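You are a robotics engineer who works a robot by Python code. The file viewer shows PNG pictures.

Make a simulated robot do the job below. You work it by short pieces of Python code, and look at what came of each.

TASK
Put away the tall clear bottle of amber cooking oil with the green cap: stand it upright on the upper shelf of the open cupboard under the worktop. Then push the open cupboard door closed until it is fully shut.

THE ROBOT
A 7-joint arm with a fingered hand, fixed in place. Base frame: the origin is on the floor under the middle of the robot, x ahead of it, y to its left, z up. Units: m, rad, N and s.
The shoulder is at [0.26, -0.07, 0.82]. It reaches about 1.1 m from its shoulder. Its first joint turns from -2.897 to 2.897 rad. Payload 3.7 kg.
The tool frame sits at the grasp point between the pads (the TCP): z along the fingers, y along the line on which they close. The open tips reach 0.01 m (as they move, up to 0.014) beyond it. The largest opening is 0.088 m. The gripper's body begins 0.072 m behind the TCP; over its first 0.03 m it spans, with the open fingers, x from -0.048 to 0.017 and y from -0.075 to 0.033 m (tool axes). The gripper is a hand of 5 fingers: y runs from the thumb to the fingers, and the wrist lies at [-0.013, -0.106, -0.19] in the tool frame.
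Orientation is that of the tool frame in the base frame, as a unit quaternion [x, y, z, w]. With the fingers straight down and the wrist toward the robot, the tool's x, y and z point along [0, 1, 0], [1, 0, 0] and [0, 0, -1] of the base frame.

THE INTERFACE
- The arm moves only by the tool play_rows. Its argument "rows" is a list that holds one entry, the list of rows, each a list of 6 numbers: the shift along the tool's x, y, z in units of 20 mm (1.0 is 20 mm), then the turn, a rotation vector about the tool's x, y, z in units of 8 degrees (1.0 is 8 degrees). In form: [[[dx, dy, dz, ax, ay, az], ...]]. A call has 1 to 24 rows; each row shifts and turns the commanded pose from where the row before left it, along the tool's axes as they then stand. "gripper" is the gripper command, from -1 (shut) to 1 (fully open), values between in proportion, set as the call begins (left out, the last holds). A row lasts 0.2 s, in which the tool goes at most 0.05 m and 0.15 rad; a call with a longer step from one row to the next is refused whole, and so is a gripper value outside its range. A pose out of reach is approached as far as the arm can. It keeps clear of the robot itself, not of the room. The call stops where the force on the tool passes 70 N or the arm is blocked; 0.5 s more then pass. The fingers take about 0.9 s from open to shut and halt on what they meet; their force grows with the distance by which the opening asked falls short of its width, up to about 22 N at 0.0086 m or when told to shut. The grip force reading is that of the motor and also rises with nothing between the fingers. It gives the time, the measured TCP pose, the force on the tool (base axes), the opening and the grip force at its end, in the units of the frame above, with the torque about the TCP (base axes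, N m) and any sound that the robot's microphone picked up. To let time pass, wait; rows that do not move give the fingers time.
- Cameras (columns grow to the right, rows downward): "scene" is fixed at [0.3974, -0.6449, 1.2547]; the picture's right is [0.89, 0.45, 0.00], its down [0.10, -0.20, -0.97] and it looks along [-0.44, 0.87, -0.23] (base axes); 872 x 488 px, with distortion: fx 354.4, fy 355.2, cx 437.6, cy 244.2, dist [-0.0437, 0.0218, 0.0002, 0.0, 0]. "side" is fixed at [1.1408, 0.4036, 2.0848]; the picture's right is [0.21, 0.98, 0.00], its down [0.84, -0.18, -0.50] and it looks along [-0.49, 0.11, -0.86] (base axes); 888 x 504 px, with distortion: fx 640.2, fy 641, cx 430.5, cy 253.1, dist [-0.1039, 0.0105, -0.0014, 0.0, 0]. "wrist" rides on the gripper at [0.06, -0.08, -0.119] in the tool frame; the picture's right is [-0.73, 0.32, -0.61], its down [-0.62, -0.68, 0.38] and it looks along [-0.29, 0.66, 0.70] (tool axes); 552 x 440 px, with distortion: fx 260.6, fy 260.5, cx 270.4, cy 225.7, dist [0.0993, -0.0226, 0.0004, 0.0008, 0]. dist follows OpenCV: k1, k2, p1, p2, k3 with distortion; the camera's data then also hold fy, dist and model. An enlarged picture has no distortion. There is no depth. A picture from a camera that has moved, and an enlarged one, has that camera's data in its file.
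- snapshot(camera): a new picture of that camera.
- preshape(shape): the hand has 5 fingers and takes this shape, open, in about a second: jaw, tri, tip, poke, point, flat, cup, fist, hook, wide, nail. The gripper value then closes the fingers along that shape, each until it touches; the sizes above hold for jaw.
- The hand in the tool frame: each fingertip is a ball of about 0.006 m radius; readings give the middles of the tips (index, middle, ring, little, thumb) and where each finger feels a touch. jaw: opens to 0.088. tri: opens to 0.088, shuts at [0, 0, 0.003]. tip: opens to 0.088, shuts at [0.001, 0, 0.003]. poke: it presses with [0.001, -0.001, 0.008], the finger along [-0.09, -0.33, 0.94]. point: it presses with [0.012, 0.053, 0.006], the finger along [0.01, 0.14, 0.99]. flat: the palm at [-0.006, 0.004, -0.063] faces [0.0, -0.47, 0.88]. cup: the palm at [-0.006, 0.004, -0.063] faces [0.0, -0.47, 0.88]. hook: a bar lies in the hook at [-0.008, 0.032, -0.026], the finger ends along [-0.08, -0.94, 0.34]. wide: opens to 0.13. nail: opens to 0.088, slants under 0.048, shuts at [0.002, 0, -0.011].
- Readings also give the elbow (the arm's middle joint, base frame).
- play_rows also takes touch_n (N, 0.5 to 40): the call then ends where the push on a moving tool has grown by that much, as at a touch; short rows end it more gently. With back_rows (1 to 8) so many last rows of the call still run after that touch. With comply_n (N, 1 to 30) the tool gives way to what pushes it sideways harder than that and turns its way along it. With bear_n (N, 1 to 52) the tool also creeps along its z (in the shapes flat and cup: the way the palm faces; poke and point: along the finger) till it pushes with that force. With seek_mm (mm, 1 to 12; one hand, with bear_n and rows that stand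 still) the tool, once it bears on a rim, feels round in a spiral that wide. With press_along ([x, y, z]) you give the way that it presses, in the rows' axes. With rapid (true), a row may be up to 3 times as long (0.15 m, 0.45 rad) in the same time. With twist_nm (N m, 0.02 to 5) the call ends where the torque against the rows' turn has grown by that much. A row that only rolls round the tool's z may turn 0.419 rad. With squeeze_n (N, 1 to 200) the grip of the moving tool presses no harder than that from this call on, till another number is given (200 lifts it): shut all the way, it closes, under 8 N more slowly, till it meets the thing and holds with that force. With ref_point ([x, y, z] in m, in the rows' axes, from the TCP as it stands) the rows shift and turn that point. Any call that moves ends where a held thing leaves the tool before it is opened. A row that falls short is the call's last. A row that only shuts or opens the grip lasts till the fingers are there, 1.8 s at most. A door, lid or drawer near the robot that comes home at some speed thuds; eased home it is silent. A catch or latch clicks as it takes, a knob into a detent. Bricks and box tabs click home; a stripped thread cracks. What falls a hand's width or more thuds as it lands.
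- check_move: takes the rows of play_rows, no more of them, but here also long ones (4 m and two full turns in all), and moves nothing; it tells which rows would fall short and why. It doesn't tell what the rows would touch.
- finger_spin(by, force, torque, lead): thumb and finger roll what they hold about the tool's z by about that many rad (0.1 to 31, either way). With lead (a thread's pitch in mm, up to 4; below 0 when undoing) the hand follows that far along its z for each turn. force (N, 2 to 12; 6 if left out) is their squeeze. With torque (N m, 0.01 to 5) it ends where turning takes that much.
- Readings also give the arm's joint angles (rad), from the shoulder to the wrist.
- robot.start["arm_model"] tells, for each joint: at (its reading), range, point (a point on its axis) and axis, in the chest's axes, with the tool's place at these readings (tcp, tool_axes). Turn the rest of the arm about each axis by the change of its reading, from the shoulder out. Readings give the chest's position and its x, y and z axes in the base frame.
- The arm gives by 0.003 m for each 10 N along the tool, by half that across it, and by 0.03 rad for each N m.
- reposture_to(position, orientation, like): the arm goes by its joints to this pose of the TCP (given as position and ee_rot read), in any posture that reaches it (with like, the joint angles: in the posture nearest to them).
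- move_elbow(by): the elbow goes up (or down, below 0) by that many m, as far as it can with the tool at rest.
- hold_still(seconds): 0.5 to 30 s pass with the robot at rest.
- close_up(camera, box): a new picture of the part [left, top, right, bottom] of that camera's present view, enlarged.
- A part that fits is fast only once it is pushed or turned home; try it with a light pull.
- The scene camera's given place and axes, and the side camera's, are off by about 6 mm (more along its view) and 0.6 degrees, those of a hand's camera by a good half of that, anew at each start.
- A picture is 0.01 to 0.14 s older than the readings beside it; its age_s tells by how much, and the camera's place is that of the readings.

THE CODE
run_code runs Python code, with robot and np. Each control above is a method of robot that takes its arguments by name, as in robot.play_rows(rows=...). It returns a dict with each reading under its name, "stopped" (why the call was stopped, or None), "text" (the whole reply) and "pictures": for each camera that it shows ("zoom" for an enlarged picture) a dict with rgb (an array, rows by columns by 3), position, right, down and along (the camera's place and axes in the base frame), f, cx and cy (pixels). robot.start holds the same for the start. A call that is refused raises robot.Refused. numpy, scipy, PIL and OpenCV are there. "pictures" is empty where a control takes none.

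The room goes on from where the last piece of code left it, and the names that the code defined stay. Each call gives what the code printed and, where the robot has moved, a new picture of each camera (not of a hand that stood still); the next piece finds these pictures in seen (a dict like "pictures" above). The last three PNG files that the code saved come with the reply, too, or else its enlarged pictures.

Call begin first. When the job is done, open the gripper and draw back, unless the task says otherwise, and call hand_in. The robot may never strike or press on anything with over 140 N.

Request:
begin()

```text
The code runs in /workdir/runs/start0.
clock: 0.0
position: [0.4173, 0.1425, 1.1691]
ee_rot: [0.708, 0.706, 0.0, 0.001]
wrist_force: [-0.1, -0.4, -0.6]
wrist_torque: [-0.01, -0.03, 0.03]
width: 0.0878
grip_force: 0.0
shape: jaw
fingertips: [[0.0048, 0.0489, 0.0011], [-0.0079, 0.0498, 0.0032], [-0.0238, 0.0496, -0.0007], [-0.0369, 0.0478, -0.0156], [-0.0002, -0.0503, 0.0004]]
joint angles: [-0.054, -0.716, 0.457, 1.913, 0.002, 1.307, 0.499]
elbow: [-0.0183, -0.0666, 1.1997]
chest position: [0.261, -0.0016, 0.8201]
chest axes: [[1.0, 0.0, -0.0005], [0.0, 1.0, 0.0001], [0.0005, -0.0001, 1.0]]
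at 0 s; pictures: scene, wrist, side
```

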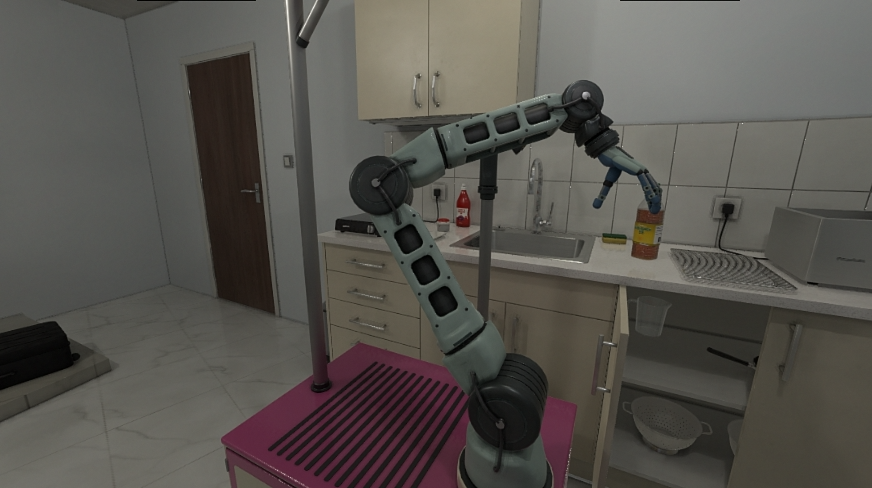

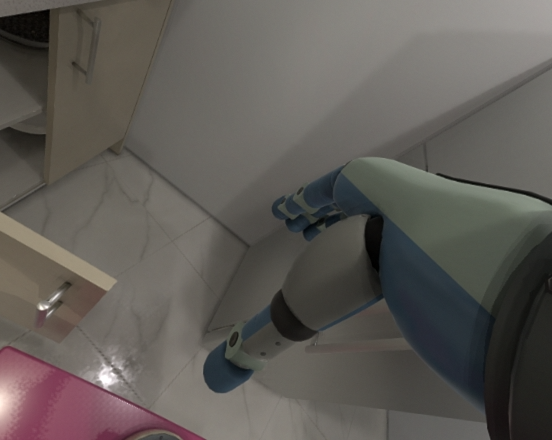

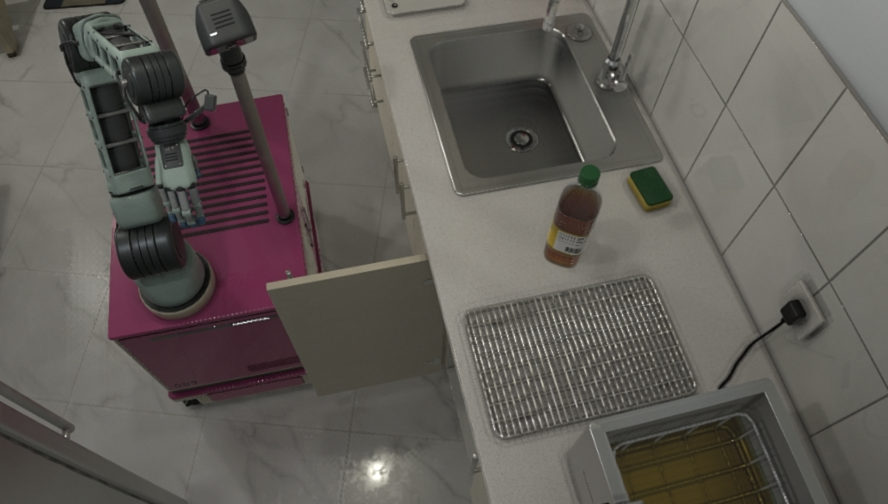

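```python
import numpy as np, cv2, json
from PIL import Image
s=robot.start
for k,v in s.items():
    if k!='pictures': print(k, v)
for c,p in s['pictures'].items():
    print(c,{k:(v if k!='rgb' else v.shape) for k,v in p.items()})
r=robot.close_up(camera='scene',box=[560,250,872,488])
print(r['text'])
r2=robot.close_up(camera='scene',box=[590,170,710,290])
r3=robot.close_up(camera='side',box=[500,140,680,290])
```

```text
stopped None
text clock: 0.0
position: [0.4173, 0.1425, 1.1691]
ee_rot: [0.708, 0.706, 0.0, 0.001]
wrist_force: [-0.1, -0.4, -0.6]
wrist_torque: [-0.01, -0.03, 0.03]
width: 0.0878
grip_force: 0.0
shape: jaw
fingertips: [[0.0048, 0.0489, 0.0011], [-0.0079, 0.0498, 0.0032], [-0.0238, 0.0496, -0.0007], [-0.0369, 0.0478, -0.0156], [-0.0002, -0.0503, 0.0004]]
joint angles: [-0.054, -0.716, 0.457, 1.913, 0.002, 1.307, 0.499]
elbow: [-0.0183, -0.0666, 1.1997]
chest position: [0.261, -0.0016, 0.8201]
chest axes: [[1.0, 0.0, -0.0005], [0.0, 1.0, 0.0001], [0.0005, -0.0001, 1.0]]
clock 0.0
position [0.4173, 0.1425, 1.1691]
ee_rot [0.708, 0.706, 0.0, 0.001]
wrist_force [-0.1, -0.4, -0.6]
wrist_torque [-0.01, -0.03, 0.03]
width 0.0878
grip_force 0.0
shape jaw
fingertips [[0.0048, 0.0489, 0.0011], [-0.0079, 0.0498, 0.0032], [-0.0238, 0.0496, -0.0007], [-0.0369, 0.0478, -0.0156], [-0.0002, -0.0503, 0.0004]]
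joint angles [-0.054, -0.716, 0.457, 1.913, 0.002, 1.307, 0.499]
elbow [-0.0183, -0.0666, 1.1997]
chest position [0.261, -0.0016, 0.8201]
chest axes [[1.0, 0.0, -0.0005], [0.0, 1.0, 0.0001], [0.0005, -0.0001, 1.0]]
arm_model {'at': [-0.05393, -0.71611, 0.45728, 1.91271, 0.00209, 1.30673, 0.49847], 'range': [[-2.86234, 2.86234], [-1.46608, 2.05949], [-2.56563, 2.56563], [0.03491, 2.56563], [-2.86234, 2.86234], [-2.00713, 2.00713], [-3.00197, 3.00197]], 'point': [[-0.0003, -0.0699, -0.1595], [-0.0004, -0.0699, 0.0005], [-0.0922, -0.0749, 0.106], [-0.279, -0.0664, 0.3768], [-0.1853, 0.0, 0.4549], [0.0492, 0.1298, 0.5399], [0.0914, 0.1298, 0.484]], 'axis': [[0.0005, -0.0001, -1.0], [-0.0539, 0.9985, -0.0001], [-0.6558, -0.0353, 0.7541], [-0.3808, 0.878, -0.29], [0.834, 0.4616, 0.3023], [-0.3816, 0.8782, -0.2881], [0.6024, -0.0001, -0.7982]], 'slides': [False, False, False, False, False, False, False], 'tcp': [0.1553, 0.1424, 0.3502], 'tool_axes': [[-0.0001, 1.0, -0.0002], [1.0, 0.0001, 0.0007], [0.0007, -0.0002, -1.0]]}
scene {'position': array([ 0.3974, -0.6449,  1.2547]), 'right': array([0.8917, 0.4526, 0.    ]), 'down': array([ 0.1021, -0.2011, -0.9742]), 'along': array([-0.441 ,  0.8687, -0.2255]), 'f': 354.4, 'cx': 437.6, 'cy': 244.2, 'fy': 355.2, 'dist': array([-0.0437,  0.0218,  0.0002,  0.    ,  0.    ]), 'model': 'radial', 'age_s': 0.037, 'rgb': (488, 872, 3)}
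wrist {'position': array([0.3365, 0.2027, 1.2873]), 'right': array([ 0.3223, -0.7265,  0.6069]), 'down': array([-0.6815, -0.623 , -0.3838]), 'along': array([ 0.657 , -0.2899, -0.6959]), 'f': 260.6, 'cx': 270.4, 'cy': 225.7, 'fy': 260.5, 'dist': array([ 0.0993, -0.0226,  0.0004,  0.0008,  0.    ]), 'model': 'radial', 'age_s': 0.023, 'rgb': (440, 552, 3)}
side {'position': array([1.1408, 0.4036, 2.0848]), 'right': array([0.2128, 0.9771, 0.    ]), 'down': array([ 0.844 , -0.1838, -0.5039]), 'along': array([-0.4924,  0.1073, -0.8637]), 'f': 640.2, 'cx': 430.5, 'cy': 253.1, 'fy': 641.0, 'dist': array([-0.1039,  0.0105, -0.0014,  0.    ,  0.    ]), 'model': 'radial', 'age_s': 0.026, 'rgb': (504, 888, 3)}
2.01 times; it has an f, cx and cy of its own
at 0 s; pictures: 002_zoom.png, 003_zoom.png, 004_zoom.png
```

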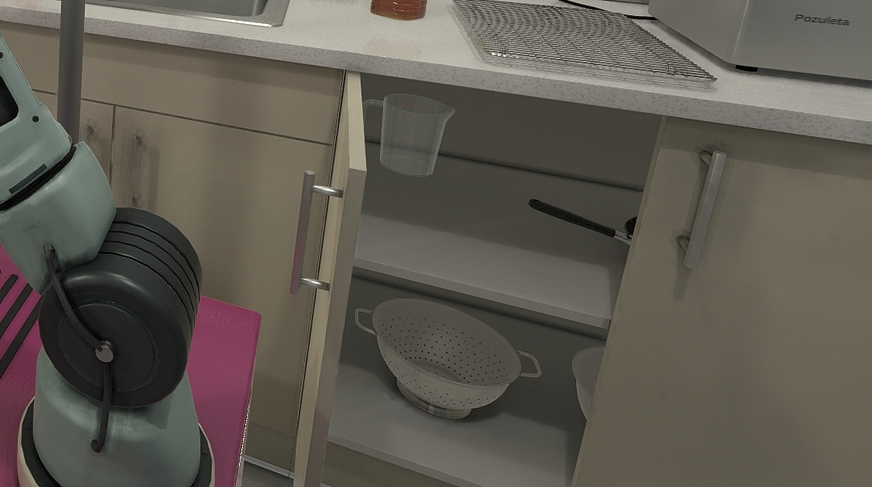

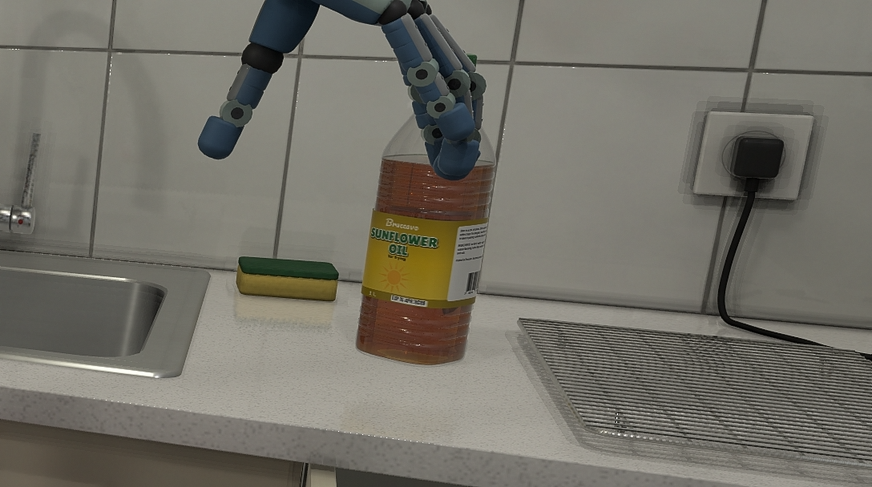

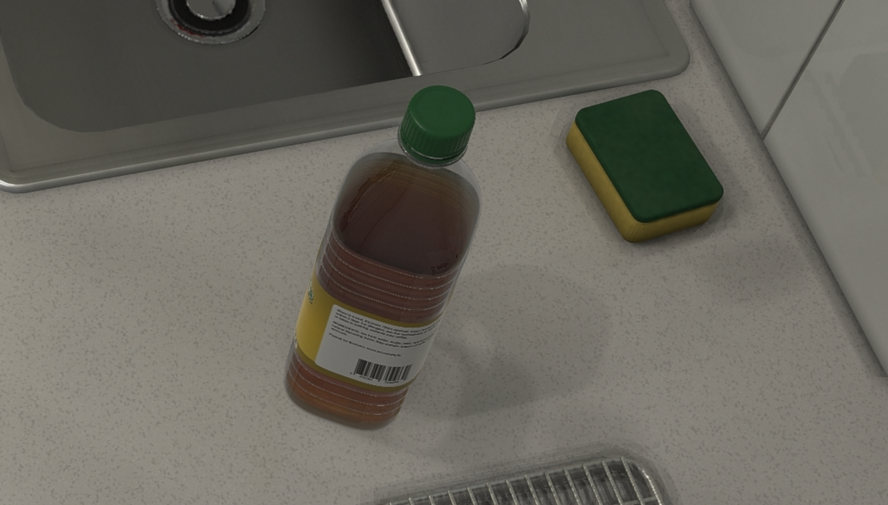

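```python
from scipy.spatial.transform import Rotation as Rot
def K(p): return np.array([[p['f'],0,p['cx']],[0,p.get('fy',p['f']),p['cy']],[0,0,1.]])
def D(p):
    d=p.get('dist',None)
    return np.zeros(5) if d is None else np.array(d,float)
def Rc(p): return np.stack([p['right'],p['down'],p['along']],1)
def ray(p,u,v):
    x=cv2.undistortPointsIter(np.array([[[u,v]]],float),K(p),D(p),None,None,(3,100,1e-9))[0,0]
    d=Rc(p)@np.array([x[0],x[1],1.]); return np.array(p['position']),d/np.linalg.norm(d)
def tri(*obs):
    A=np.zeros((3,3));b=np.zeros(3);rs=[]
    for p,u,v in obs:
        o,d=ray(p,u,v);M=np.eye(3)-np.outer(d,d);A+=M;b+=M@o;rs.append((o,M))
    X=np.linalg.solve(A,b)
    return X.round(4),[round(float(np.linalg.norm(M@(X-o))),4) for o,M in rs]
def onp(p,u,v,ax,val):
    o,d=ray(p,u,v);t=(val-o[ax])/d[ax];return (o+t*d).round(4)
def proj(p,X):
    X=np.atleast_2d(X).astype(float);c=(X-p['position'])@Rc(p)
    return cv2.projectPoints(c,np.zeros(3),np.zeros(3),K(p),D(p))[0][:,0].round(1)
S0=s['pictures']['scene'];D0=s['pictures']['side'];W0=s['pictures']['wrist']
Z1=r['pictures']['zoom'];Z2=r2['pictures']['zoom'];Z3=r3['pictures']['zoom']
print({k:v for k,v in Z1.items() if k!='rgb'})
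print('cap',tri((Z2,462,55),(Z3,440,108)))
print('sponge top corner near right',tri((Z2,338,266),(Z3,640,220)))
print('sponge top corner near left',tri((Z2,238,260),(Z3,574,115)))
print('sink front right',tri((Z2,178,374),(D0,458,194)))
print('door top outer',tri((Z1,349,170),(D0,266,284)))
print('door top inner',tri((Z1,365,171),(D0,269,290)))
print('door top hinge in',tri((Z1,360,73),(D0,428,260)))
print('pole base',tri((S0,320,386),(D0,199,124)))
print('pole2', tri((S0,488,190),(D0,234,62)))
print('rack fr', tri((Z1,714,82),(D0,497,438)))
r4=robot.close_up(camera='side',box=[220,200,500,420])
r5=robot.close_up(camera='scene',box=[300,0,660,200])
r6=robot.close_up(camera='side',box=[40,0,340,240])
```

```text
{'position': array([ 0.3974, -0.6449,  1.2547]), 'right': array([0.8917, 0.4526, 0.    ]), 'down': array([ 0.1021, -0.2011, -0.9742]), 'along': array([-0.441 ,  0.8687, -0.2255]), 'f': 711.5, 'cx': -22.5, 'cy': -11.6, 'age_s': 0.037}
cap (array([0.5229, 0.8278, 1.185 ]), [0.0012, 0.0012])
sponge top corner near right (array([0.4627, 1.0414, 0.9455]), [0.0106, 0.0106])
sponge top corner near left (array([0.3678, 1.0328, 0.943 ]), [0.0131, 0.0131])
sink front right (array([0.3326, 0.6425, 0.915 ]), [0.0041, 0.0041])
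door top outer (array([0.4432, 0.1939, 0.8737]), [0.0063, 0.0063])
door top inner (array([0.4592, 0.1991, 0.8739]), [0.0063, 0.0063])
door top hinge in (array([0.4593, 0.5466, 0.8767]), [0.0076, 0.0076])
pole base (array([-0.2936, -0.0095,  0.6309]), [0.0093, 0.0093])
pole2 (array([0.103 , 0.2221, 1.1837]), [0.0029, 0.0029])
rack fr (array([0.8735, 0.5882, 0.9185]), [0.0096, 0.0096])
at 0 s; pictures: 005_zoom.png, 006_zoom.png, 007_zoom.png
```

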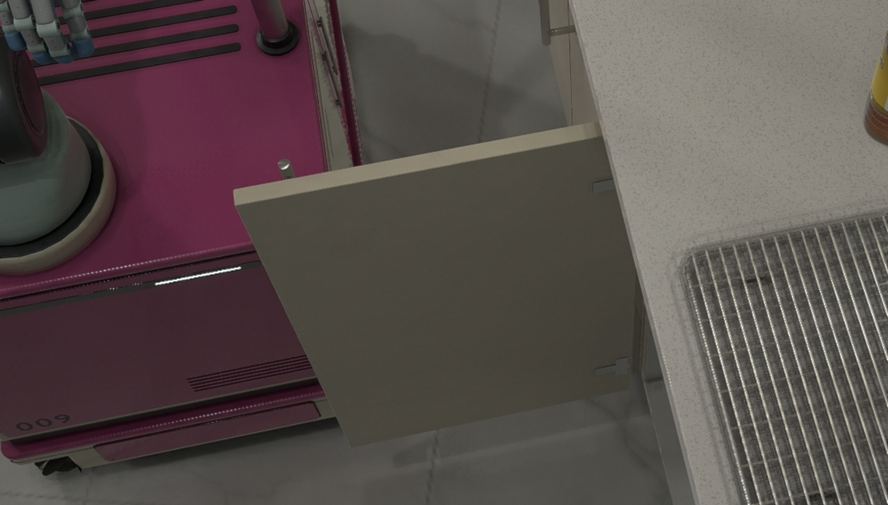

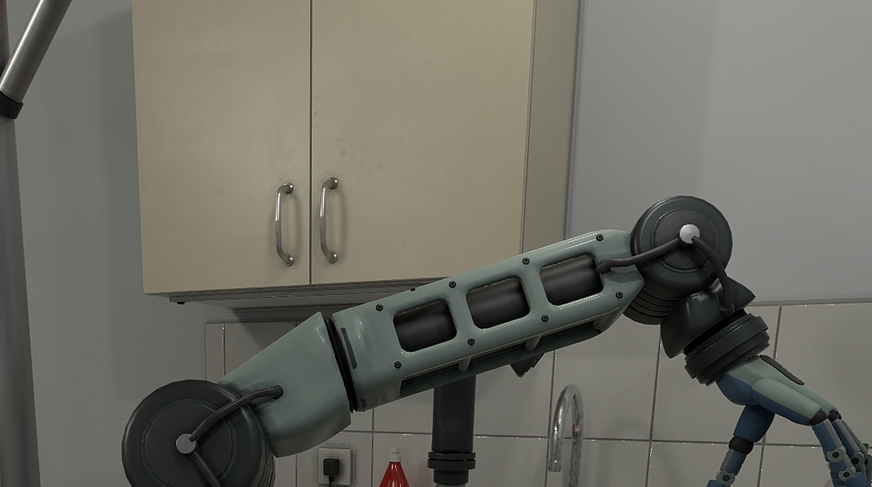

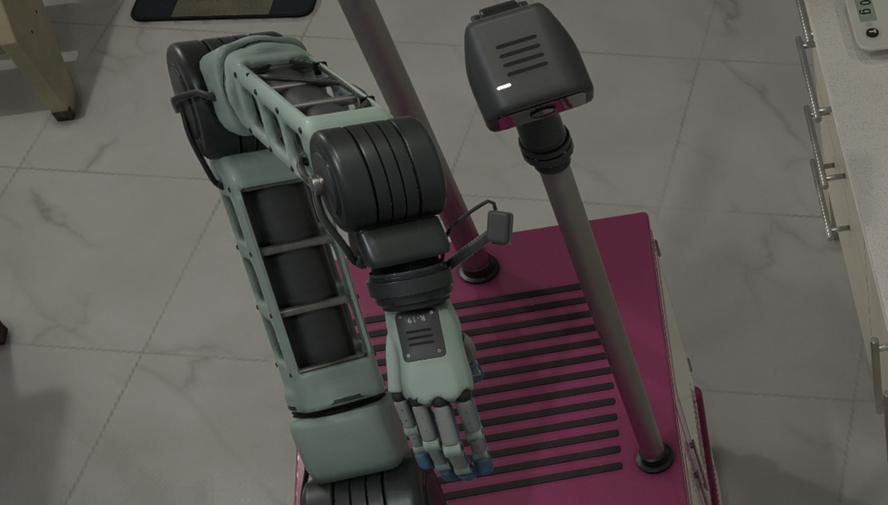

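```python
for n,(u,v) in dict(wallcorner=(125,148),wall2=(248,246),obj_a=(207,330),obj_b=(212,338),plinth=(48,186)).items():
    print(n,onp(W0,u,v,2,0.0))
for y in (0.57,0.6,0.63):
    print(y,'shelfL',onp(Z1,355,258,1,y),'shelfR',onp(Z1,610,321,1,y),'floorL',onp(Z1,330,436,1,y),'rdoor top',onp(Z1,664,118,1,y))
print('shelf back', onp(Z1,366,143,1,1.1),onp(Z1,640,190,1,1.1))
print('counter edge',[onp(D0,u,v,2,0.915) for u,v in[(366,20),(427,255),(487,490)]])
print('counter edge sc',[onp(Z1,u,v,2,0.915) for u,v in[(100,22),(400,60),(860,122)]])
print('cart',[onp(D0,u,v,2,0.63) for u,v in[(109,338),(282,95),(306,275)]], [onp(S0,u,v,2,0.63) for u,v in[(222,438),(360,343),(577,404)]])
am=s['arm_model'];CH=np.array([0.26,0,0.82])
Q0=np.array(am['at']);PT=np.array(am['point']);AX=np.array(am['axis']);AX/=np.linalg.norm(AX,axis=1)[:,None];RNG=np.array(am['range'])
T0=np.array(am['tcp']);R0=np.array(am['tool_axes']).T
def fk(q):
    R=np.eye(3);t=np.zeros(3);pts=[];axs=[]
    for i in range(7):
        pts.append(R@PT[i]+t+CH);axs.append(R@AX[i])
        Ri=Rot.from_rotvec(AX[i]*(q[i]-Q0[i])).as_matrix()
        t=t+R@(PT[i]-Ri@PT[i]);R=R@Ri
    return R@T0+t+CH,R@R0,np.array(pts),np.array(axs)
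p,R,pts,axs=fk(np.zeros(7));print(p,R.round(3));print(pts.round(3));print(axs.round(3))
p,R,pts,axs=fk(Q0);print(p,pts.round(3))
r=robot.close_up(camera='wrist',box=[0,0,276,220])
```

```text
wallcorner [1.2949 0.6013 0.    ]
wall2 [ 1.2902 -0.2541  0.    ]
obj_a [ 0.7424 -0.266   0.    ]
obj_b [ 0.7243 -0.3081  0.    ]
plinth [0.8994 0.6442 0.    ]
0.57 shelfL [0.4807 0.57   0.5551] shelfR [0.8097 0.57   0.5519] floorL [0.4791 0.57   0.2008] rdoor top [0.8168 0.57   0.8689]
0.6 shelfL [0.4827 0.6    0.5378] shelfR [0.8198 0.6    0.5345] floorL [0.4811 0.6    0.1748] rdoor top [0.8271 0.6    0.8593]
0.63 shelfL [0.4848 0.63   0.5206] shelfR [0.83   0.63   0.5172] floorL [0.4832 0.63   0.1487] rdoor top [0.8375 0.63   0.8498]
shelf back [0.5082 1.1    0.5432] [0.9892 1.1    0.545 ]
counter edge [array([-0.2831,  0.5334,  0.915 ]), array([0.4769, 0.5407, 0.915 ]), array([0.9675, 0.5434, 0.915 ])]
counter edge sc [array([0.0438, 0.5276, 0.915 ]), array([0.5011, 0.5281, 0.915 ]), array([0.9665, 0.5131, 0.915 ])]
cart [array([ 0.3812, -0.2567,  0.63  ]), array([-0.3429,  0.2536,  0.63  ]), array([0.307 , 0.2553, 0.63  ])] [array([-0.3657, -0.2575,  0.63  ]), array([-0.3664,  0.2496,  0.63  ]), array([0.3609, 0.2485, 0.63  ])]
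[ 0.28860674 -0.05722695  1.9157831 ] [[ 0.    -0.799  0.601]
 [ 1.     0.    -0.   ]
 [-0.     0.601  0.799]]
[[ 0.26  -0.07   0.66 ]
 [ 0.26  -0.07   0.82 ]
 [ 0.26  -0.07   0.96 ]
 [ 0.301 -0.07   1.287]
 [ 0.259 -0.07   1.419]
 [ 0.259 -0.07   1.7  ]
 [ 0.259 -0.07   1.77 ]]
[[ 0. -0. -1.]
 [ 0.  1. -0.]
 [-0.  0.  1.]
 [ 0.  1. -0.]
 [-0.  0.  1.]
 [ 0.  1. -0.]
 [-0.  0.  1.]]
[0.4153 0.1424 1.1702] [[ 0.26  -0.07   0.66 ]
 [ 0.26  -0.07   0.82 ]
 [ 0.168 -0.075  0.926]
 [-0.019 -0.066  1.197]
 [ 0.075  0.     1.275]
 [ 0.309  0.13   1.36 ]
 [ 0.351  0.13   1.304]]
at 0 s; pictures: 008_zoom.png
```

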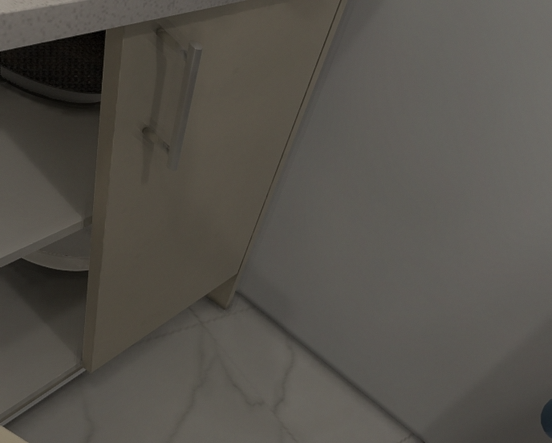

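```python
from scipy.optimize import least_squares
def frame(z,x):
    z=np.array(z,float);z/=np.linalg.norm(z);x=np.array(x,float);x-=z*(x@z);x/=np.linalg.norm(x)
    return np.stack([x,np.cross(z,x),z],1)
def side(yaw,pitch=0):
    a=np.radians(yaw);b=np.radians(pitch)
    return frame([np.cos(a)*np.cos(b),np.sin(a)*np.cos(b),-np.sin(b)],[0,0,1])
SH=np.array([0.26,-0.07,0.82])
def swivel(q):
    _,_,P,_=fk(q);u=P[5]-SH;u/=np.linalg.norm(u);up=np.array([0,0,1.])-u*u[2];up/=np.linalg.norm(up);rt=np.cross(u,up);e=P[3]-SH
    return np.degrees(np.arctan2(e@rt,e@up))
def ik(p,R,q0,sw=None):
    def f(q):
        pp,RR,_,_=fk(q);e=list(pp-p)+list(0.3*Rot.from_matrix(RR@R.T).as_rotvec())
        if sw is not None: e.append(0.002*((swivel(q)-sw+180)%360-180))
        return np.r_[e,1e-4*(q-q0)]
    o=least_squares(f,np.clip(q0,RNG[:,0]+1e-3,RNG[:,1]-1e-3),bounds=(RNG[:,0],RNG[:,1]))
    return o.x,np.linalg.norm(o.fun[:-7])
np.set_printoptions(precision=4,suppress=True,linewidth=160)
def allik(p,R,sw,n=12):
    out=[];rg=np.random.default_rng(0)
    for i in range(n):
        q,e=ik(np.array(p),R,rg.uniform(RNG[:,0],RNG[:,1])*0.7,sw)
        if e<1e-3 and not any(np.abs(q-o).max()<0.05 for o in out): out.append(q)
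    return out
for name,p,R,sw in [('grasp',[0.523,0.84,1.04],side(100),30),('grasp',[0.523,0.84,1.04],side(100),70),('place',[0.68,0.70,0.67],side(105),70),('pre',[0.68,0.42,0.69],side(105),70)]:
    print(name,sw)
    for q in allik(p,R,sw): print('  ',q.round(2),'elbow',fk(q)[2][3].round(2),'wr',fk(q)[2][5].round(2))
print(swivel(Q0))
```

```text
grasp 30
   [-0.91  0.81  0.73  1.27 -2.58  0.62 -2.58] elbow [0.46 0.23 1.12] wr [0.45 0.63 1.03]
   [-0.91  0.81  0.73  1.27  0.57 -0.62  0.56] elbow [0.46 0.23 1.12] wr [0.45 0.63 1.03]
   [ 2.24 -0.81 -2.41  1.27 -2.58  0.62 -2.58] elbow [0.46 0.23 1.12] wr [0.45 0.63 1.03]
grasp 70
   [-0.69  1.15  1.44  1.27  0.45 -0.83 -0.01] elbow [0.56 0.23 1.01] wr [0.45 0.63 1.03]
place 70
   [-0.32  1.53  1.15  1.55 -0.42 -0.76  0.62] elbow [0.69 0.11 0.82] wr [0.63 0.49 0.66]
   [-0.32  1.53  1.15  1.55  2.72  0.76 -2.52] elbow [0.69 0.11 0.82] wr [0.63 0.49 0.66]
pre 70
   [ 0.26  1.46  1.13  2.18 -0.59 -0.83  0.59] elbow [ 0.72 -0.16  0.85] wr [0.63 0.21 0.68]
   [ 0.26  1.46  1.13  2.18  2.55  0.83 -2.55] elbow [ 0.72 -0.16  0.85] wr [0.63 0.21 0.68]
-54.58239152231019
at 0 s; pictures: none, as the robot has not moved
```

```python
print(tri((W0,309,346),(D0,72,428)))
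print([onp(D0,u,v,1,-0.27) for u,v in [(0,415),(190,503),(72,428),(0,385)]])
print([onp(W0,u,v,1,-0.27) for u,v in [(207,330),(248,246),(440,115),(551,60)]])
r=robot.close_up(camera='side',box=[0,340,280,504])
r=robot.close_up(camera='wrist',box=[180,200,480,440])
for yaw in (90,105,120):
  for sw in (20,35,50,70):
    for p in ([0.66,0.44,0.70],[0.66,0.68,0.68]):
        q,e=ik(np.array(p),side(yaw),np.array([0,1.4,1.1,2,-0.5,-0.8,0.6]),sw)
        print(yaw,sw,p,q.round(2),round(e,4),'el',fk(q)[2][3].round(2),'wr',fk(q)[2][5].round(2))
```

```text
(array([ 0.629 , -0.2999,  0.7096]), [0.0019, 0.0019])
[array([ 0.7011, -0.27  ,  1.0321]), array([ 0.6847, -0.27  ,  0.0095]), array([ 0.6512, -0.27  ,  0.7717]), array([ 0.6482, -0.27  ,  1.0405])]
[array([ 0.7458, -0.27  , -0.0109]), array([ 1.3235, -0.27  , -0.0449]), array([ 1.4345, -0.27  ,  1.1286]), array([ 1.346 , -0.27  ,  1.3796])]
90 20 [0.66, 0.44, 0.7] [-0.45  0.91  0.43  2.26 -0.19 -1.48  1.25] 0.0 el [0.6  0.12 1.08] wr [0.55 0.25 0.69]
90 20 [0.66, 0.68, 0.68] [-0.81  1.08  0.39  1.68  0.08 -1.18  1.2 ] 0.0 el [0.54 0.25 1.01] wr [0.55 0.49 0.67]
90 35 [0.66, 0.44, 0.7] [-0.22  1.03  0.7   2.26 -0.25 -1.43  1.01] 0.0 el [0.66 0.05 1.03] wr [0.55 0.25 0.69]
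90 35 [0.66, 0.68, 0.68] [-0.63  1.17  0.65  1.68 -0.   -1.19  0.98] 0.0 el [0.6  0.21 0.97] wr [0.55 0.49 0.67]
90 50 [0.66, 0.44, 0.7] [-0.04  1.19  0.91  2.26 -0.3  -1.36  0.76] 0.0 el [ 0.7  -0.02  0.97] wr [0.55 0.25 0.69]
90 50 [0.66, 0.68, 0.68] [-0.49  1.3   0.89  1.68 -0.08 -1.18  0.76] 0.0 el [0.65 0.17 0.92] wr [0.55 0.49 0.67]
90 70 [0.66, 0.44, 0.7] [ 0.12  1.44  1.13  2.26 -0.33 -1.26  0.44] 0.0 el [ 0.73 -0.09  0.86] wr [0.55 0.25 0.69]
90 70 [0.66, 0.68, 0.68] [-0.36  1.51  1.16  1.68 -0.18 -1.14  0.46] 0.0 el [0.68 0.13 0.83] wr [0.55 0.49 0.67]
105 20 [0.66, 0.44, 0.7] [-0.34  0.92  0.43  2.2  -0.56 -1.33  1.33] 0.0 el [0.62 0.08 1.07] wr [0.61 0.23 0.69]
105 20 [0.66, 0.68, 0.68] [-0.73  1.09  0.39  1.65 -0.3  -1.06  1.37] 0.0 el [0.57 0.23 1.  ] wr [0.61 0.47 0.67]
105 35 [0.66, 0.44, 0.7] [-0.11  1.04  0.7   2.2  -0.59 -1.19  1.11] 0.0 el [0.67 0.   1.03] wr [0.61 0.23 0.69]
105 35 [0.66, 0.68, 0.68] [-0.55  1.18  0.65  1.65 -0.35 -1.    1.14] 0.0 el [0.62 0.18 0.97] wr [0.61 0.47 0.67]
105 50 [0.66, 0.44, 0.7] [ 0.06  1.19  0.91  2.2  -0.59 -1.06  0.89] 0.0 el [ 0.7  -0.06  0.97] wr [0.61 0.23 0.69]
105 50 [0.66, 0.68, 0.68] [-0.41  1.3   0.88  1.65 -0.38 -0.92  0.91] 0.0 el [0.66 0.14 0.92] wr [0.61 0.47 0.67]
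105 70 [0.66, 0.44, 0.7] [ 0.21  1.45  1.14  2.2  -0.53 -0.88  0.55] 0.0 el [ 0.72 -0.13  0.86] wr [0.61 0.23 0.69]
105 70 [0.66, 0.68, 0.68] [-0.29  1.51  1.16  1.65 -0.39 -0.82  0.58] 0.0 el [0.7  0.1  0.83] wr [0.61 0.47 0.67]
120 20 [0.66, 0.44, 0.7] [-0.27  0.94  0.42  2.09 -0.93 -1.21  1.49] 0.0 el [0.64 0.05 1.07] wr [0.66 0.22 0.69]
120 20 [0.66, 0.68, 0.68] [-0.67  1.11  0.38  1.56 -0.71 -0.98  1.61] 0.0 el [0.59 0.21 0.99] wr [0.66 0.46 0.67]
120 35 [0.66, 0.44, 0.7] [-0.06  1.05  0.69  2.09 -0.97 -1.01  1.34] 0.0 el [ 0.68 -0.02  1.02] wr [0.66 0.22 0.69]
120 35 [0.66, 0.68, 0.68] [-0.5   1.2   0.64  1.56 -0.77 -0.85  1.43] 0.0 el [0.64 0.17 0.96] wr [0.66 0.46 0.67]
120 50 [0.66, 0.44, 0.7] [ 0.11  1.2   0.92  2.09 -0.98 -0.82  1.17] 0.0 el [ 0.71 -0.08  0.96] wr [0.66 0.22 0.69]
120 50 [0.66, 0.68, 0.68] [-0.37  1.32  0.88  1.56 -0.81 -0.71  1.23] 0.0 el [0.68 0.13 0.91] wr [0.66 0.46 0.67]
120 70 [0.66, 0.44, 0.7] [ 0.26  1.45  1.15  2.09 -0.9  -0.56  0.88] 0.0 el [ 0.72 -0.15  0.86] wr [0.66 0.22 0.69]
120 70 [0.66, 0.68, 0.68] [-0.25  1.52  1.16  1.56 -0.79 -0.52  0.92] 0.0 el [0.7  0.08 0.83] wr [0.66 0.46 0.67]
at 0 s; pictures: 009_zoom.png, 010_zoom.png
```

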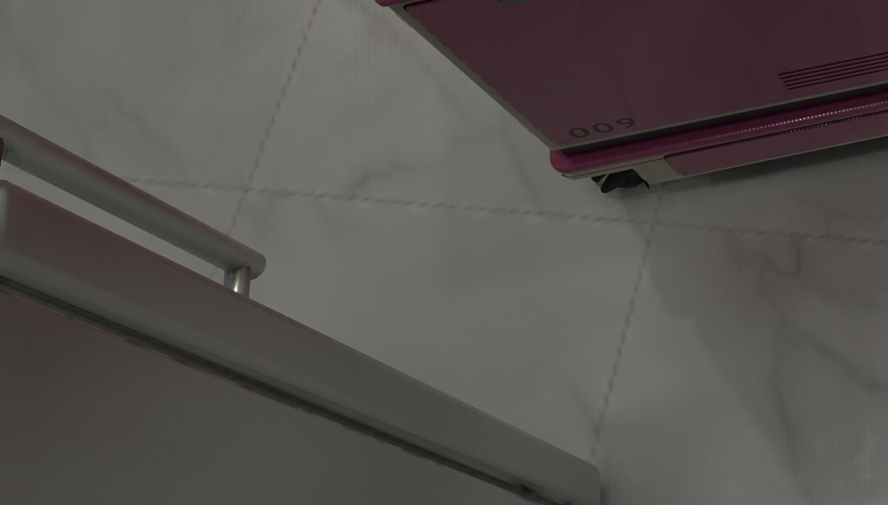

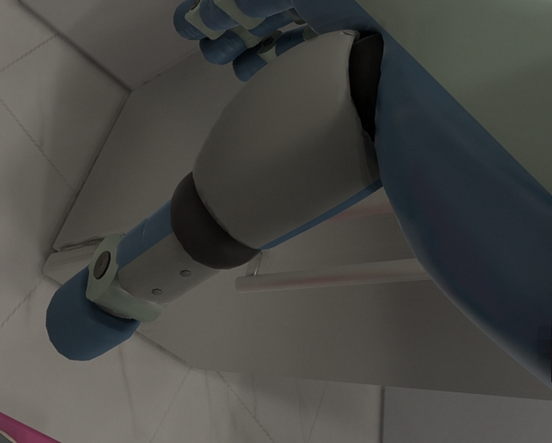

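```python
pv=np.array([0.62,0.50,1.12]);Rv=side(115)
qv,e=ik(pv,Rv,np.array([-0.3,0.5,0.6,2,-0.5,-0.8,0.6]),30);print(qv,e)
for t in np.linspace(0,1,11):
    q=Q0+(qv-Q0)*t;p,R,P,_=fk(q);print(round(t,1),p.round(2),'el',P[3].round(2),'wr',P[5].round(2))
for q in allik(pv,Rv,30): print(q.round(2))
```

```text
[ 0.2861  0.4567  1.3872  1.9324 -0.6767 -0.4099  1.7419] 2.0156683275293568e-07
0.0 [0.42 0.14 1.17] el [-0.02 -0.07  1.2 ] wr [0.31 0.13 1.36]
0.1 [0.48 0.18 1.15] el [ 0.03 -0.05  1.23] wr [0.36 0.17 1.34]
0.2 [0.54 0.22 1.13] el [ 0.07 -0.04  1.25] wr [0.41 0.2  1.31]
0.3 [0.58 0.27 1.11] el [ 0.12 -0.04  1.27] wr [0.45 0.22 1.28]
0.4 [0.62 0.31 1.09] el [ 0.18 -0.03  1.28] wr [0.49 0.24 1.25]
0.5 [0.64 0.36 1.07] el [ 0.23 -0.03  1.29] wr [0.52 0.26 1.22]
0.6 [0.65 0.4  1.05] el [ 0.28 -0.04  1.29] wr [0.54 0.27 1.19]
0.7 [0.65 0.45 1.05] el [ 0.33 -0.05  1.28] wr [0.56 0.28 1.16]
0.8 [0.64 0.48 1.06] el [ 0.38 -0.06  1.27] wr [0.58 0.28 1.14]
0.9 [0.63 0.5  1.08] el [ 0.43 -0.07  1.26] wr [0.59 0.29 1.12]
1.0 [0.62 0.5  1.12] el [ 0.47 -0.09  1.24] wr [0.6  0.28 1.11]
[ 0.29  0.46  1.39  1.93 -0.68 -0.41  1.74]
[ 0.29  0.46  1.39  1.93  2.47  0.41 -1.4 ]
[-2.85 -0.46 -1.75  1.93 -0.68 -0.41  1.74]
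at 0 s; pictures: none, as the robot has not moved
```

```python
def st(r,show=True):
    global last,P,RR,Q
    last=r;P=np.array(r['position']);RR=Rot.from_quat(r['ee_rot']).as_matrix();Q=np.array(r['joint angles'])
    if show:
        z=RR[:,2]
        print('t',r['clock'],'stop',r['stopped'],'P',P,'yaw %.1f pitch %.1f'%(np.degrees(np.arctan2(z[1],z[0])),-np.degrees(np.arcsin(z[2]))),'xax',RR[:,0].round(3),'F',r['wrist_force'],'T',r['wrist_torque'],'w',r['width'],'g',r['grip_force'],'el',r['elbow'],'sw %.0f'%swivel(Q),'q',Q)
        ex={k:v for k,v in r.items() if k not in ('clock','stopped','position','ee_rot','wrist_force','wrist_torque','width','grip_force','elbow','joint angles','text','pictures','shape','fingertips','chest position','chest axes')}
        if ex: print('   ',ex)
    return r
r=st(robot.reposture_to(position=pv.tolist(),orientation=Rot.from_matrix(Rv).as_quat().tolist(),like=qv.tolist()))
print(r['text'])
```

```text
t 4.5 stop None P [0.6193 0.4998 1.1202] yaw 114.9 pitch -0.0 xax [0.002 0.    1.   ] F [-0.7, -0.7, 0.3] T [0.0, 0.04, 0.02] w 0.0879 g 0.0 el [0.4851, -0.094, 1.232] sw 32 q [ 0.298  0.478  1.421  1.934 -0.632 -0.391  1.681]
clock: 4.5
position: [0.6193, 0.4998, 1.1202]
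ee_rot: [-0.381, -0.596, -0.38, 0.597]
wrist_force: [-0.7, -0.7, 0.3]
wrist_torque: [0.0, 0.04, 0.02]
width: 0.0879
grip_force: 0.0
shape: jaw
fingertips: [[0.0048, 0.0489, 0.0011], [-0.0079, 0.0498, 0.0032], [-0.0238, 0.0496, -0.0007], [-0.0369, 0.0478, -0.0156], [-0.0002, -0.0503, 0.0004]]
joint angles: [0.298, 0.478, 1.421, 1.934, -0.632, -0.391, 1.681]
elbow: [0.4851, -0.094, 1.232]
chest position: [0.2615, -0.0014, 0.82]
chest axes: [[1.0, 0.0, -0.0011], [0.0, 1.0, -0.0001], [0.0011, 0.0001, 1.0]]
at 4 s; pictures: scene, wrist, side
```

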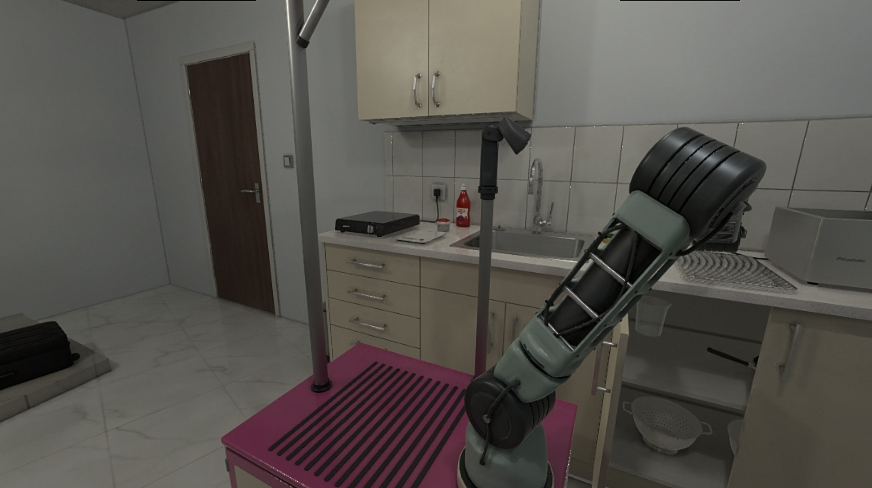

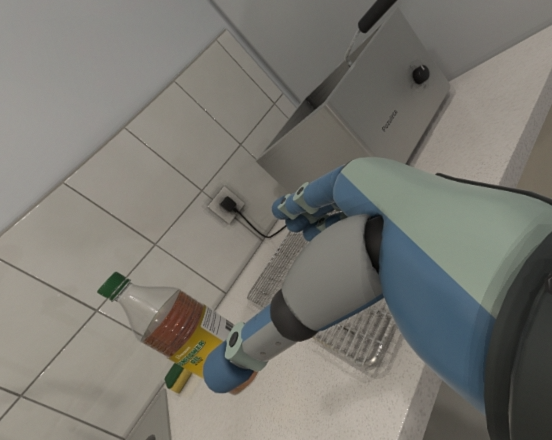

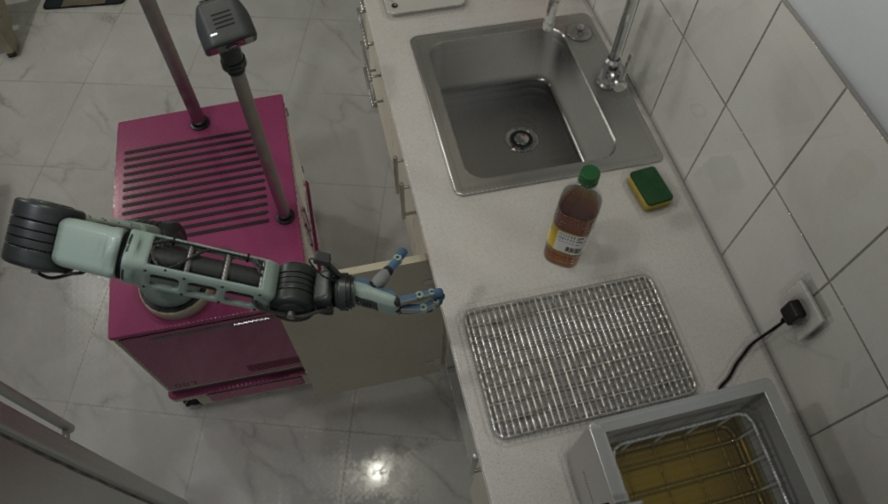

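```python
W1=seen['wrist'];D1=seen['side']
WZ1=robot.close_up(camera='wrist',box=[85,255,275,405])['pictures']['zoom']
DZ1=robot.close_up(camera='side',box=[330,220,490,330])['pictures']['zoom']
def rows_to(p,R,p0=None,R0_=None,step=0.03,astep=0.10,n=None):
    p0=P if p0 is None else np.array(p0);Ra=RR if R0_ is None else R0_
    p=np.array(p,float);rv=Rot.from_matrix(Ra.T@R).as_rotvec()
    if n is None: n=max(1,int(np.ceil(max(np.linalg.norm(p-p0)/step,np.linalg.norm(rv)/astep))))
    rows=[];Rk=Ra.copy()
    for i in range(n):
        d=Rk.T@(p-p0)/n
        rows.append(list(d/0.02)+list(rv/n/np.radians(8)))
        Rk=Rk@Rot.from_rotvec(rv/n).as_matrix()
    return [[float(x) for x in r_] for r_ in rows]
def go(p,R=None,step=0.03,astep=0.10,n=None,show=True,**kw):
    R=RR if R is None else R
    rows=rows_to(p,R,step=step,astep=astep,n=n)
    for i in range(0,len(rows),24):
        r=st(robot.play_rows(rows=[rows[i:i+24]],**kw),show)
        if r['stopped']: break
    return r
def upright(p,name,f=None,size=(900,700),look=None):
    a=np.array(p['along']) if look is None else np.array(look,float)-p['position'];a=a/np.linalg.norm(a)
    rt=np.cross(a,[0,0,1.]);rt/=np.linalg.norm(rt);dn=np.cross(a,rt)
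    f=f or p['f']*1.4
    v=dict(position=np.array(p['position']),right=rt,down=dn,along=a,f=f,cx=size[0]/2,cy=size[1]/2)
    m1,m2=cv2.initUndistortRectifyMap(K(p),D(p),Rc(v).T@Rc(p),K(v),size,cv2.CV_32FC1)
    v['rgb']=cv2.remap(np.asarray(p['rgb']),m1,m2,cv2.INTER_CUBIC)
    if name: Image.fromarray(v['rgb']).save(name)
    return v
print(robot.check_move(rows=[rows_to([0.68,0.42,1.05],side(115),n=1)+rows_to([0.68,0.42,0.72],side(115),p0=[0.68,0.42,1.05],R0_=side(115),n=3)])['text'])
```

```text
every row is in reach
fingertips at the last pose, as now bent (base frame): [[0.725, 0.443, 0.725], [0.726, 0.444, 0.711], [0.727, 0.442, 0.697], [0.732, 0.426, 0.684], [0.636, 0.4, 0.72]]
at 4 s; pictures: scene, wrist, side, 013_zoom.png, 014_zoom.png
```

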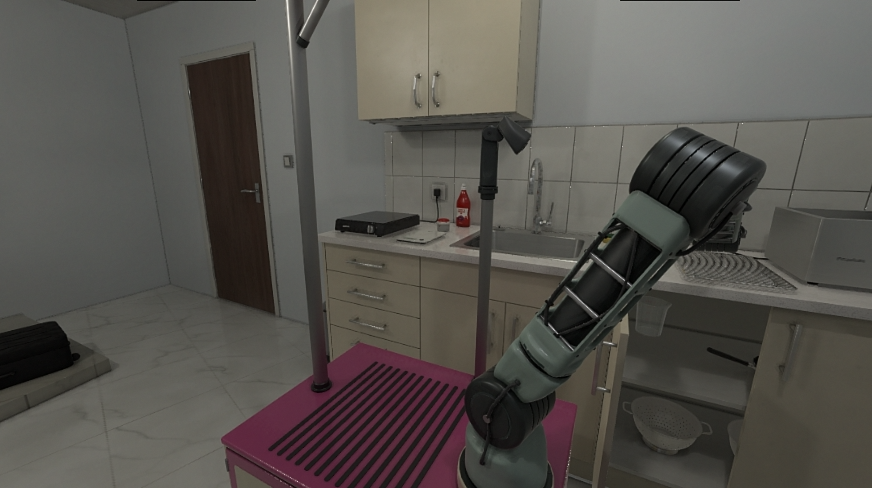

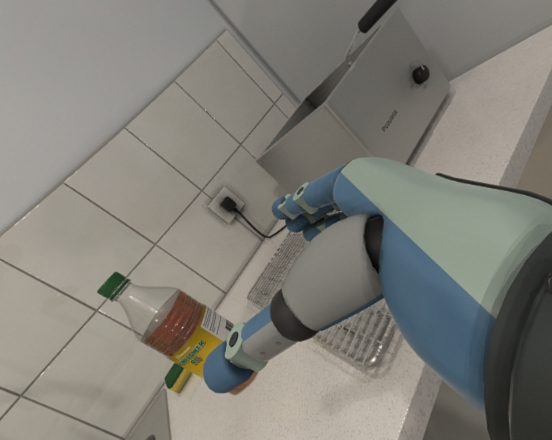

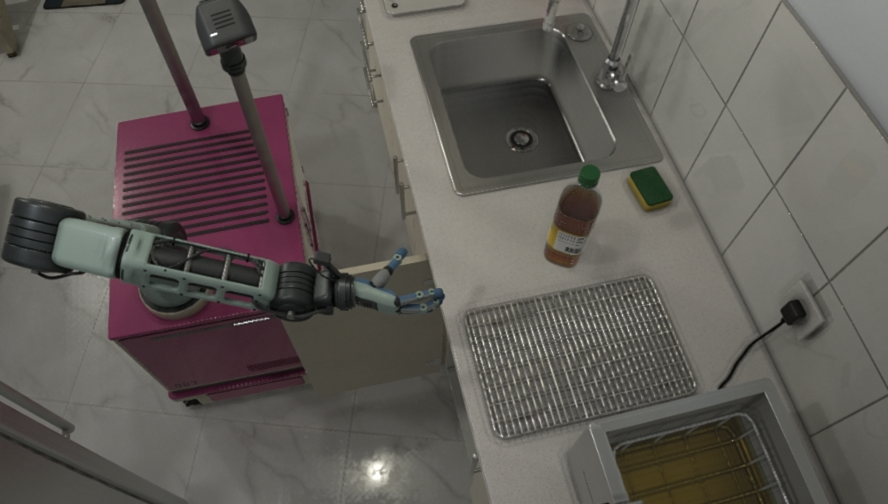

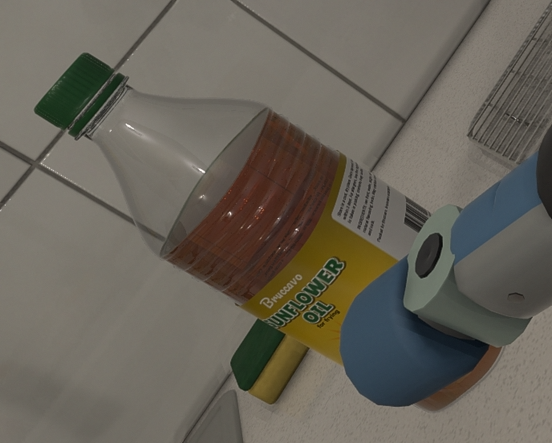

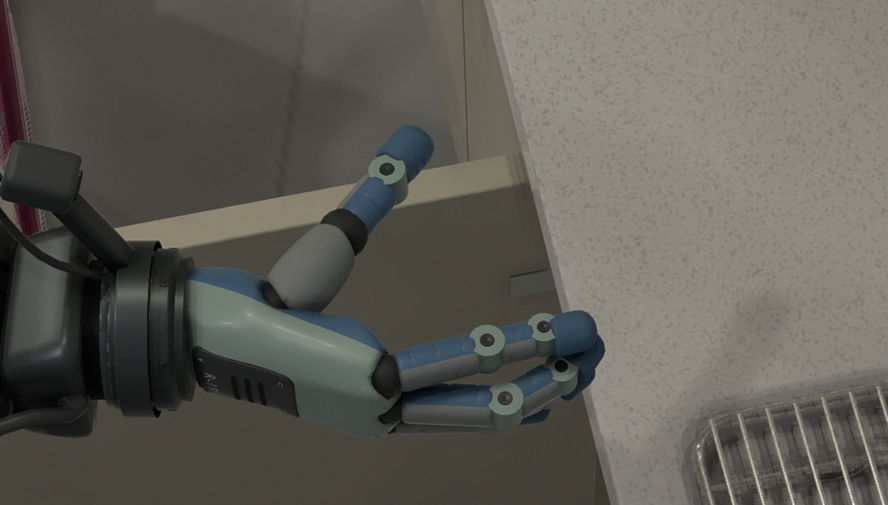

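```python
tips=P+np.array(last['fingertips'])@RR.T
print(tips,proj(DZ1,tips))
cal=[(DZ1,tips[4],(412,146)),(DZ1,tips[0],(578,329))]
tips0=np.array(s['position'])+np.array(s['fingertips'])@Rot.from_quat(s['ee_rot']).as_matrix().T
print(proj(Z2,tips0))
print('cap top',tri((WZ1,60,84),(Z3,440,107)),tri((WZ1,60,84),(Z3,440,107),(Z2,462,55)))
r=go([0.69,0.42,1.08],side(115))
r=go([0.69,0.42,0.95],side(115))
```

```text
[[0.6632 0.5214 1.1249]
 [0.6631 0.5237 1.1122]
 [0.6645 0.5201 1.0963]
 [0.6691 0.5058 1.0832]
 [0.5735 0.479  1.1201]] [[574.9 311.7]
 [580.4 326. ]
 [571.3 350.3]
 [536.8 383.6]
 [415.1 134.3]]
[[451.8 159.9]
 [455.7 167.5]
 [459.3 163.1]
 [461.8 133.2]
 [224.7 148.5]]
cap top (array([0.5218, 0.827 , 1.1867]), [0.0025, 0.0025]) (array([0.5218, 0.8271, 1.1863]), [0.0027, 0.0024, 0.0005])
t 6.1 stop None P [0.6903 0.4238 1.0812] yaw 114.9 pitch -0.0 xax [0.002 0.    1.   ] F [0.0, -0.2, 0.2] T [0.0, -0.02, 0.04] w 0.0879 g 0.1 el [0.5453, -0.1726, 1.1801] sw 45 q [ 0.49   0.691  1.522  1.977 -0.881 -0.342  1.703]
    {"joints allow a turn about the tool's z of": [3.142, -6.283]}
t 7.5 stop None P [0.6924 0.4181 0.9499] yaw 114.9 pitch -0.0 xax [0.002 0.    1.   ] F [-0.2, -0.1, -0.1] T [-0.02, -0.02, -0.02] w 0.0879 g 0.1 el [0.5882, -0.1492, 1.1445] sw 43 q [ 0.354  0.771  1.257  2.108 -0.813 -0.59   1.482]
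    {"joints allow a turn about the tool's z of": [3.491, -6.109]}
at 8 s; pictures: scene, wrist, side
```

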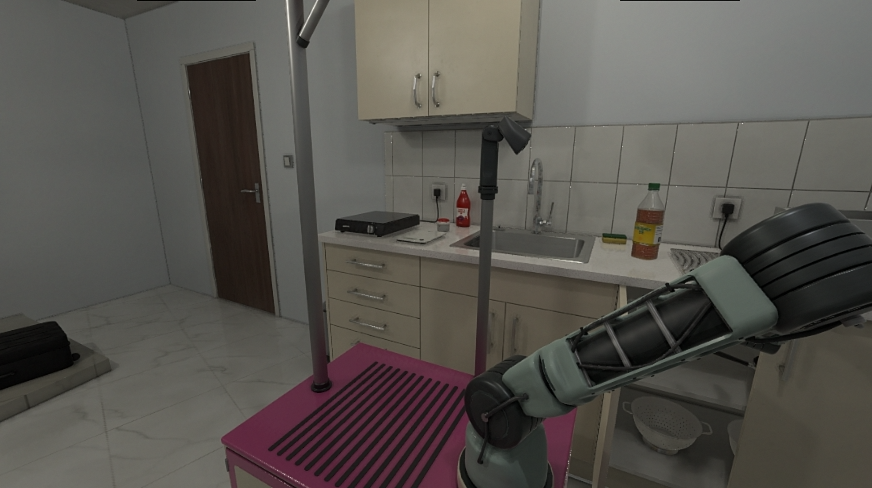

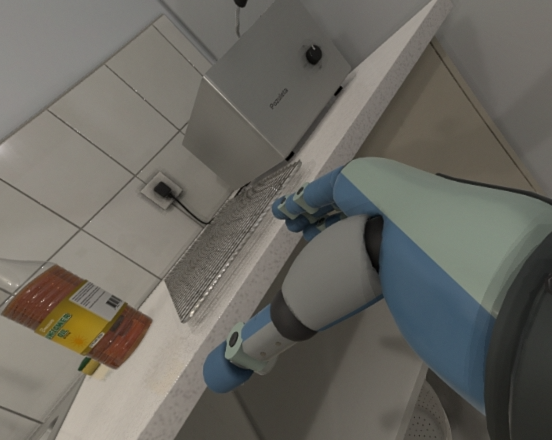

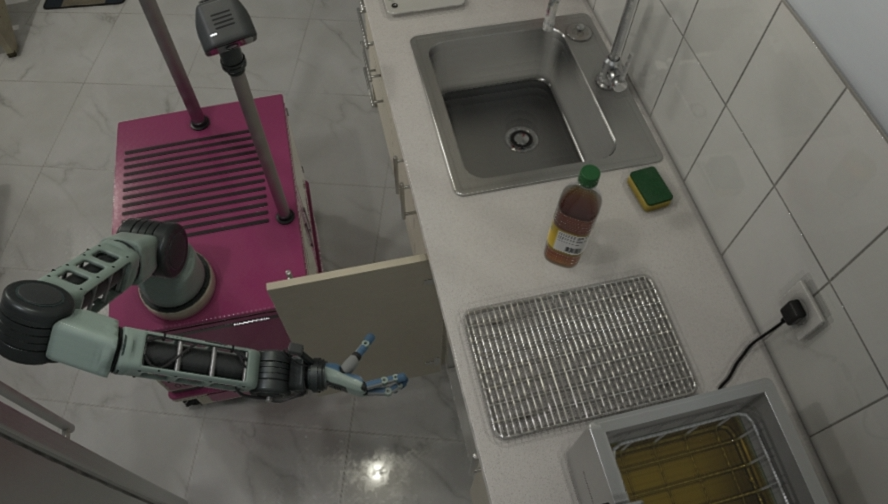

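```python
W2=seen['wrist'];S2=seen['scene']
WZ2=robot.close_up(camera='wrist',box=[0,235,190,385])['pictures']['zoom']
SZ2=robot.close_up(camera='scene',box=[590,175,710,270])['pictures']['zoom']
r=go([0.69,0.42,0.85],side(115))
if r['elbow'][1]>-0.16: r=go([0.69,0.42,0.75],side(115))
```

```text
t 8.8 stop None P [0.6887 0.422  0.8457] yaw 115.5 pitch -0.2 xax [-0.004 -0.006  1.   ] F [-0.6, 0.8, 0.2] T [-0.03, -0.01, 0.01] w 0.0879 g 0.0 el [0.6423, -0.1217, 1.0899] sw 44 q [ 0.232  0.915  1.075  2.145 -0.827 -0.74   1.316]
    {"joints allow a turn about the tool's z of": [3.84, -5.934]}
t 10.5 stop None P [0.6912 0.4175 0.7525] yaw 114.9 pitch 0.1 xax [0.002 0.004 1.   ] F [0.0, -0.8, -0.1] T [-0.01, 0.0, 0.0] w 0.0879 g 0.1 el [0.679, -0.1099, 1.0187] sw 47 q [ 0.175  1.079  0.956  2.136 -0.873 -0.819  1.196]
    {"joints allow a turn about the tool's z of": [4.014, -5.76]}
at 11 s; pictures: scene, wrist, side, 020_zoom.png, 021_zoom.png
```

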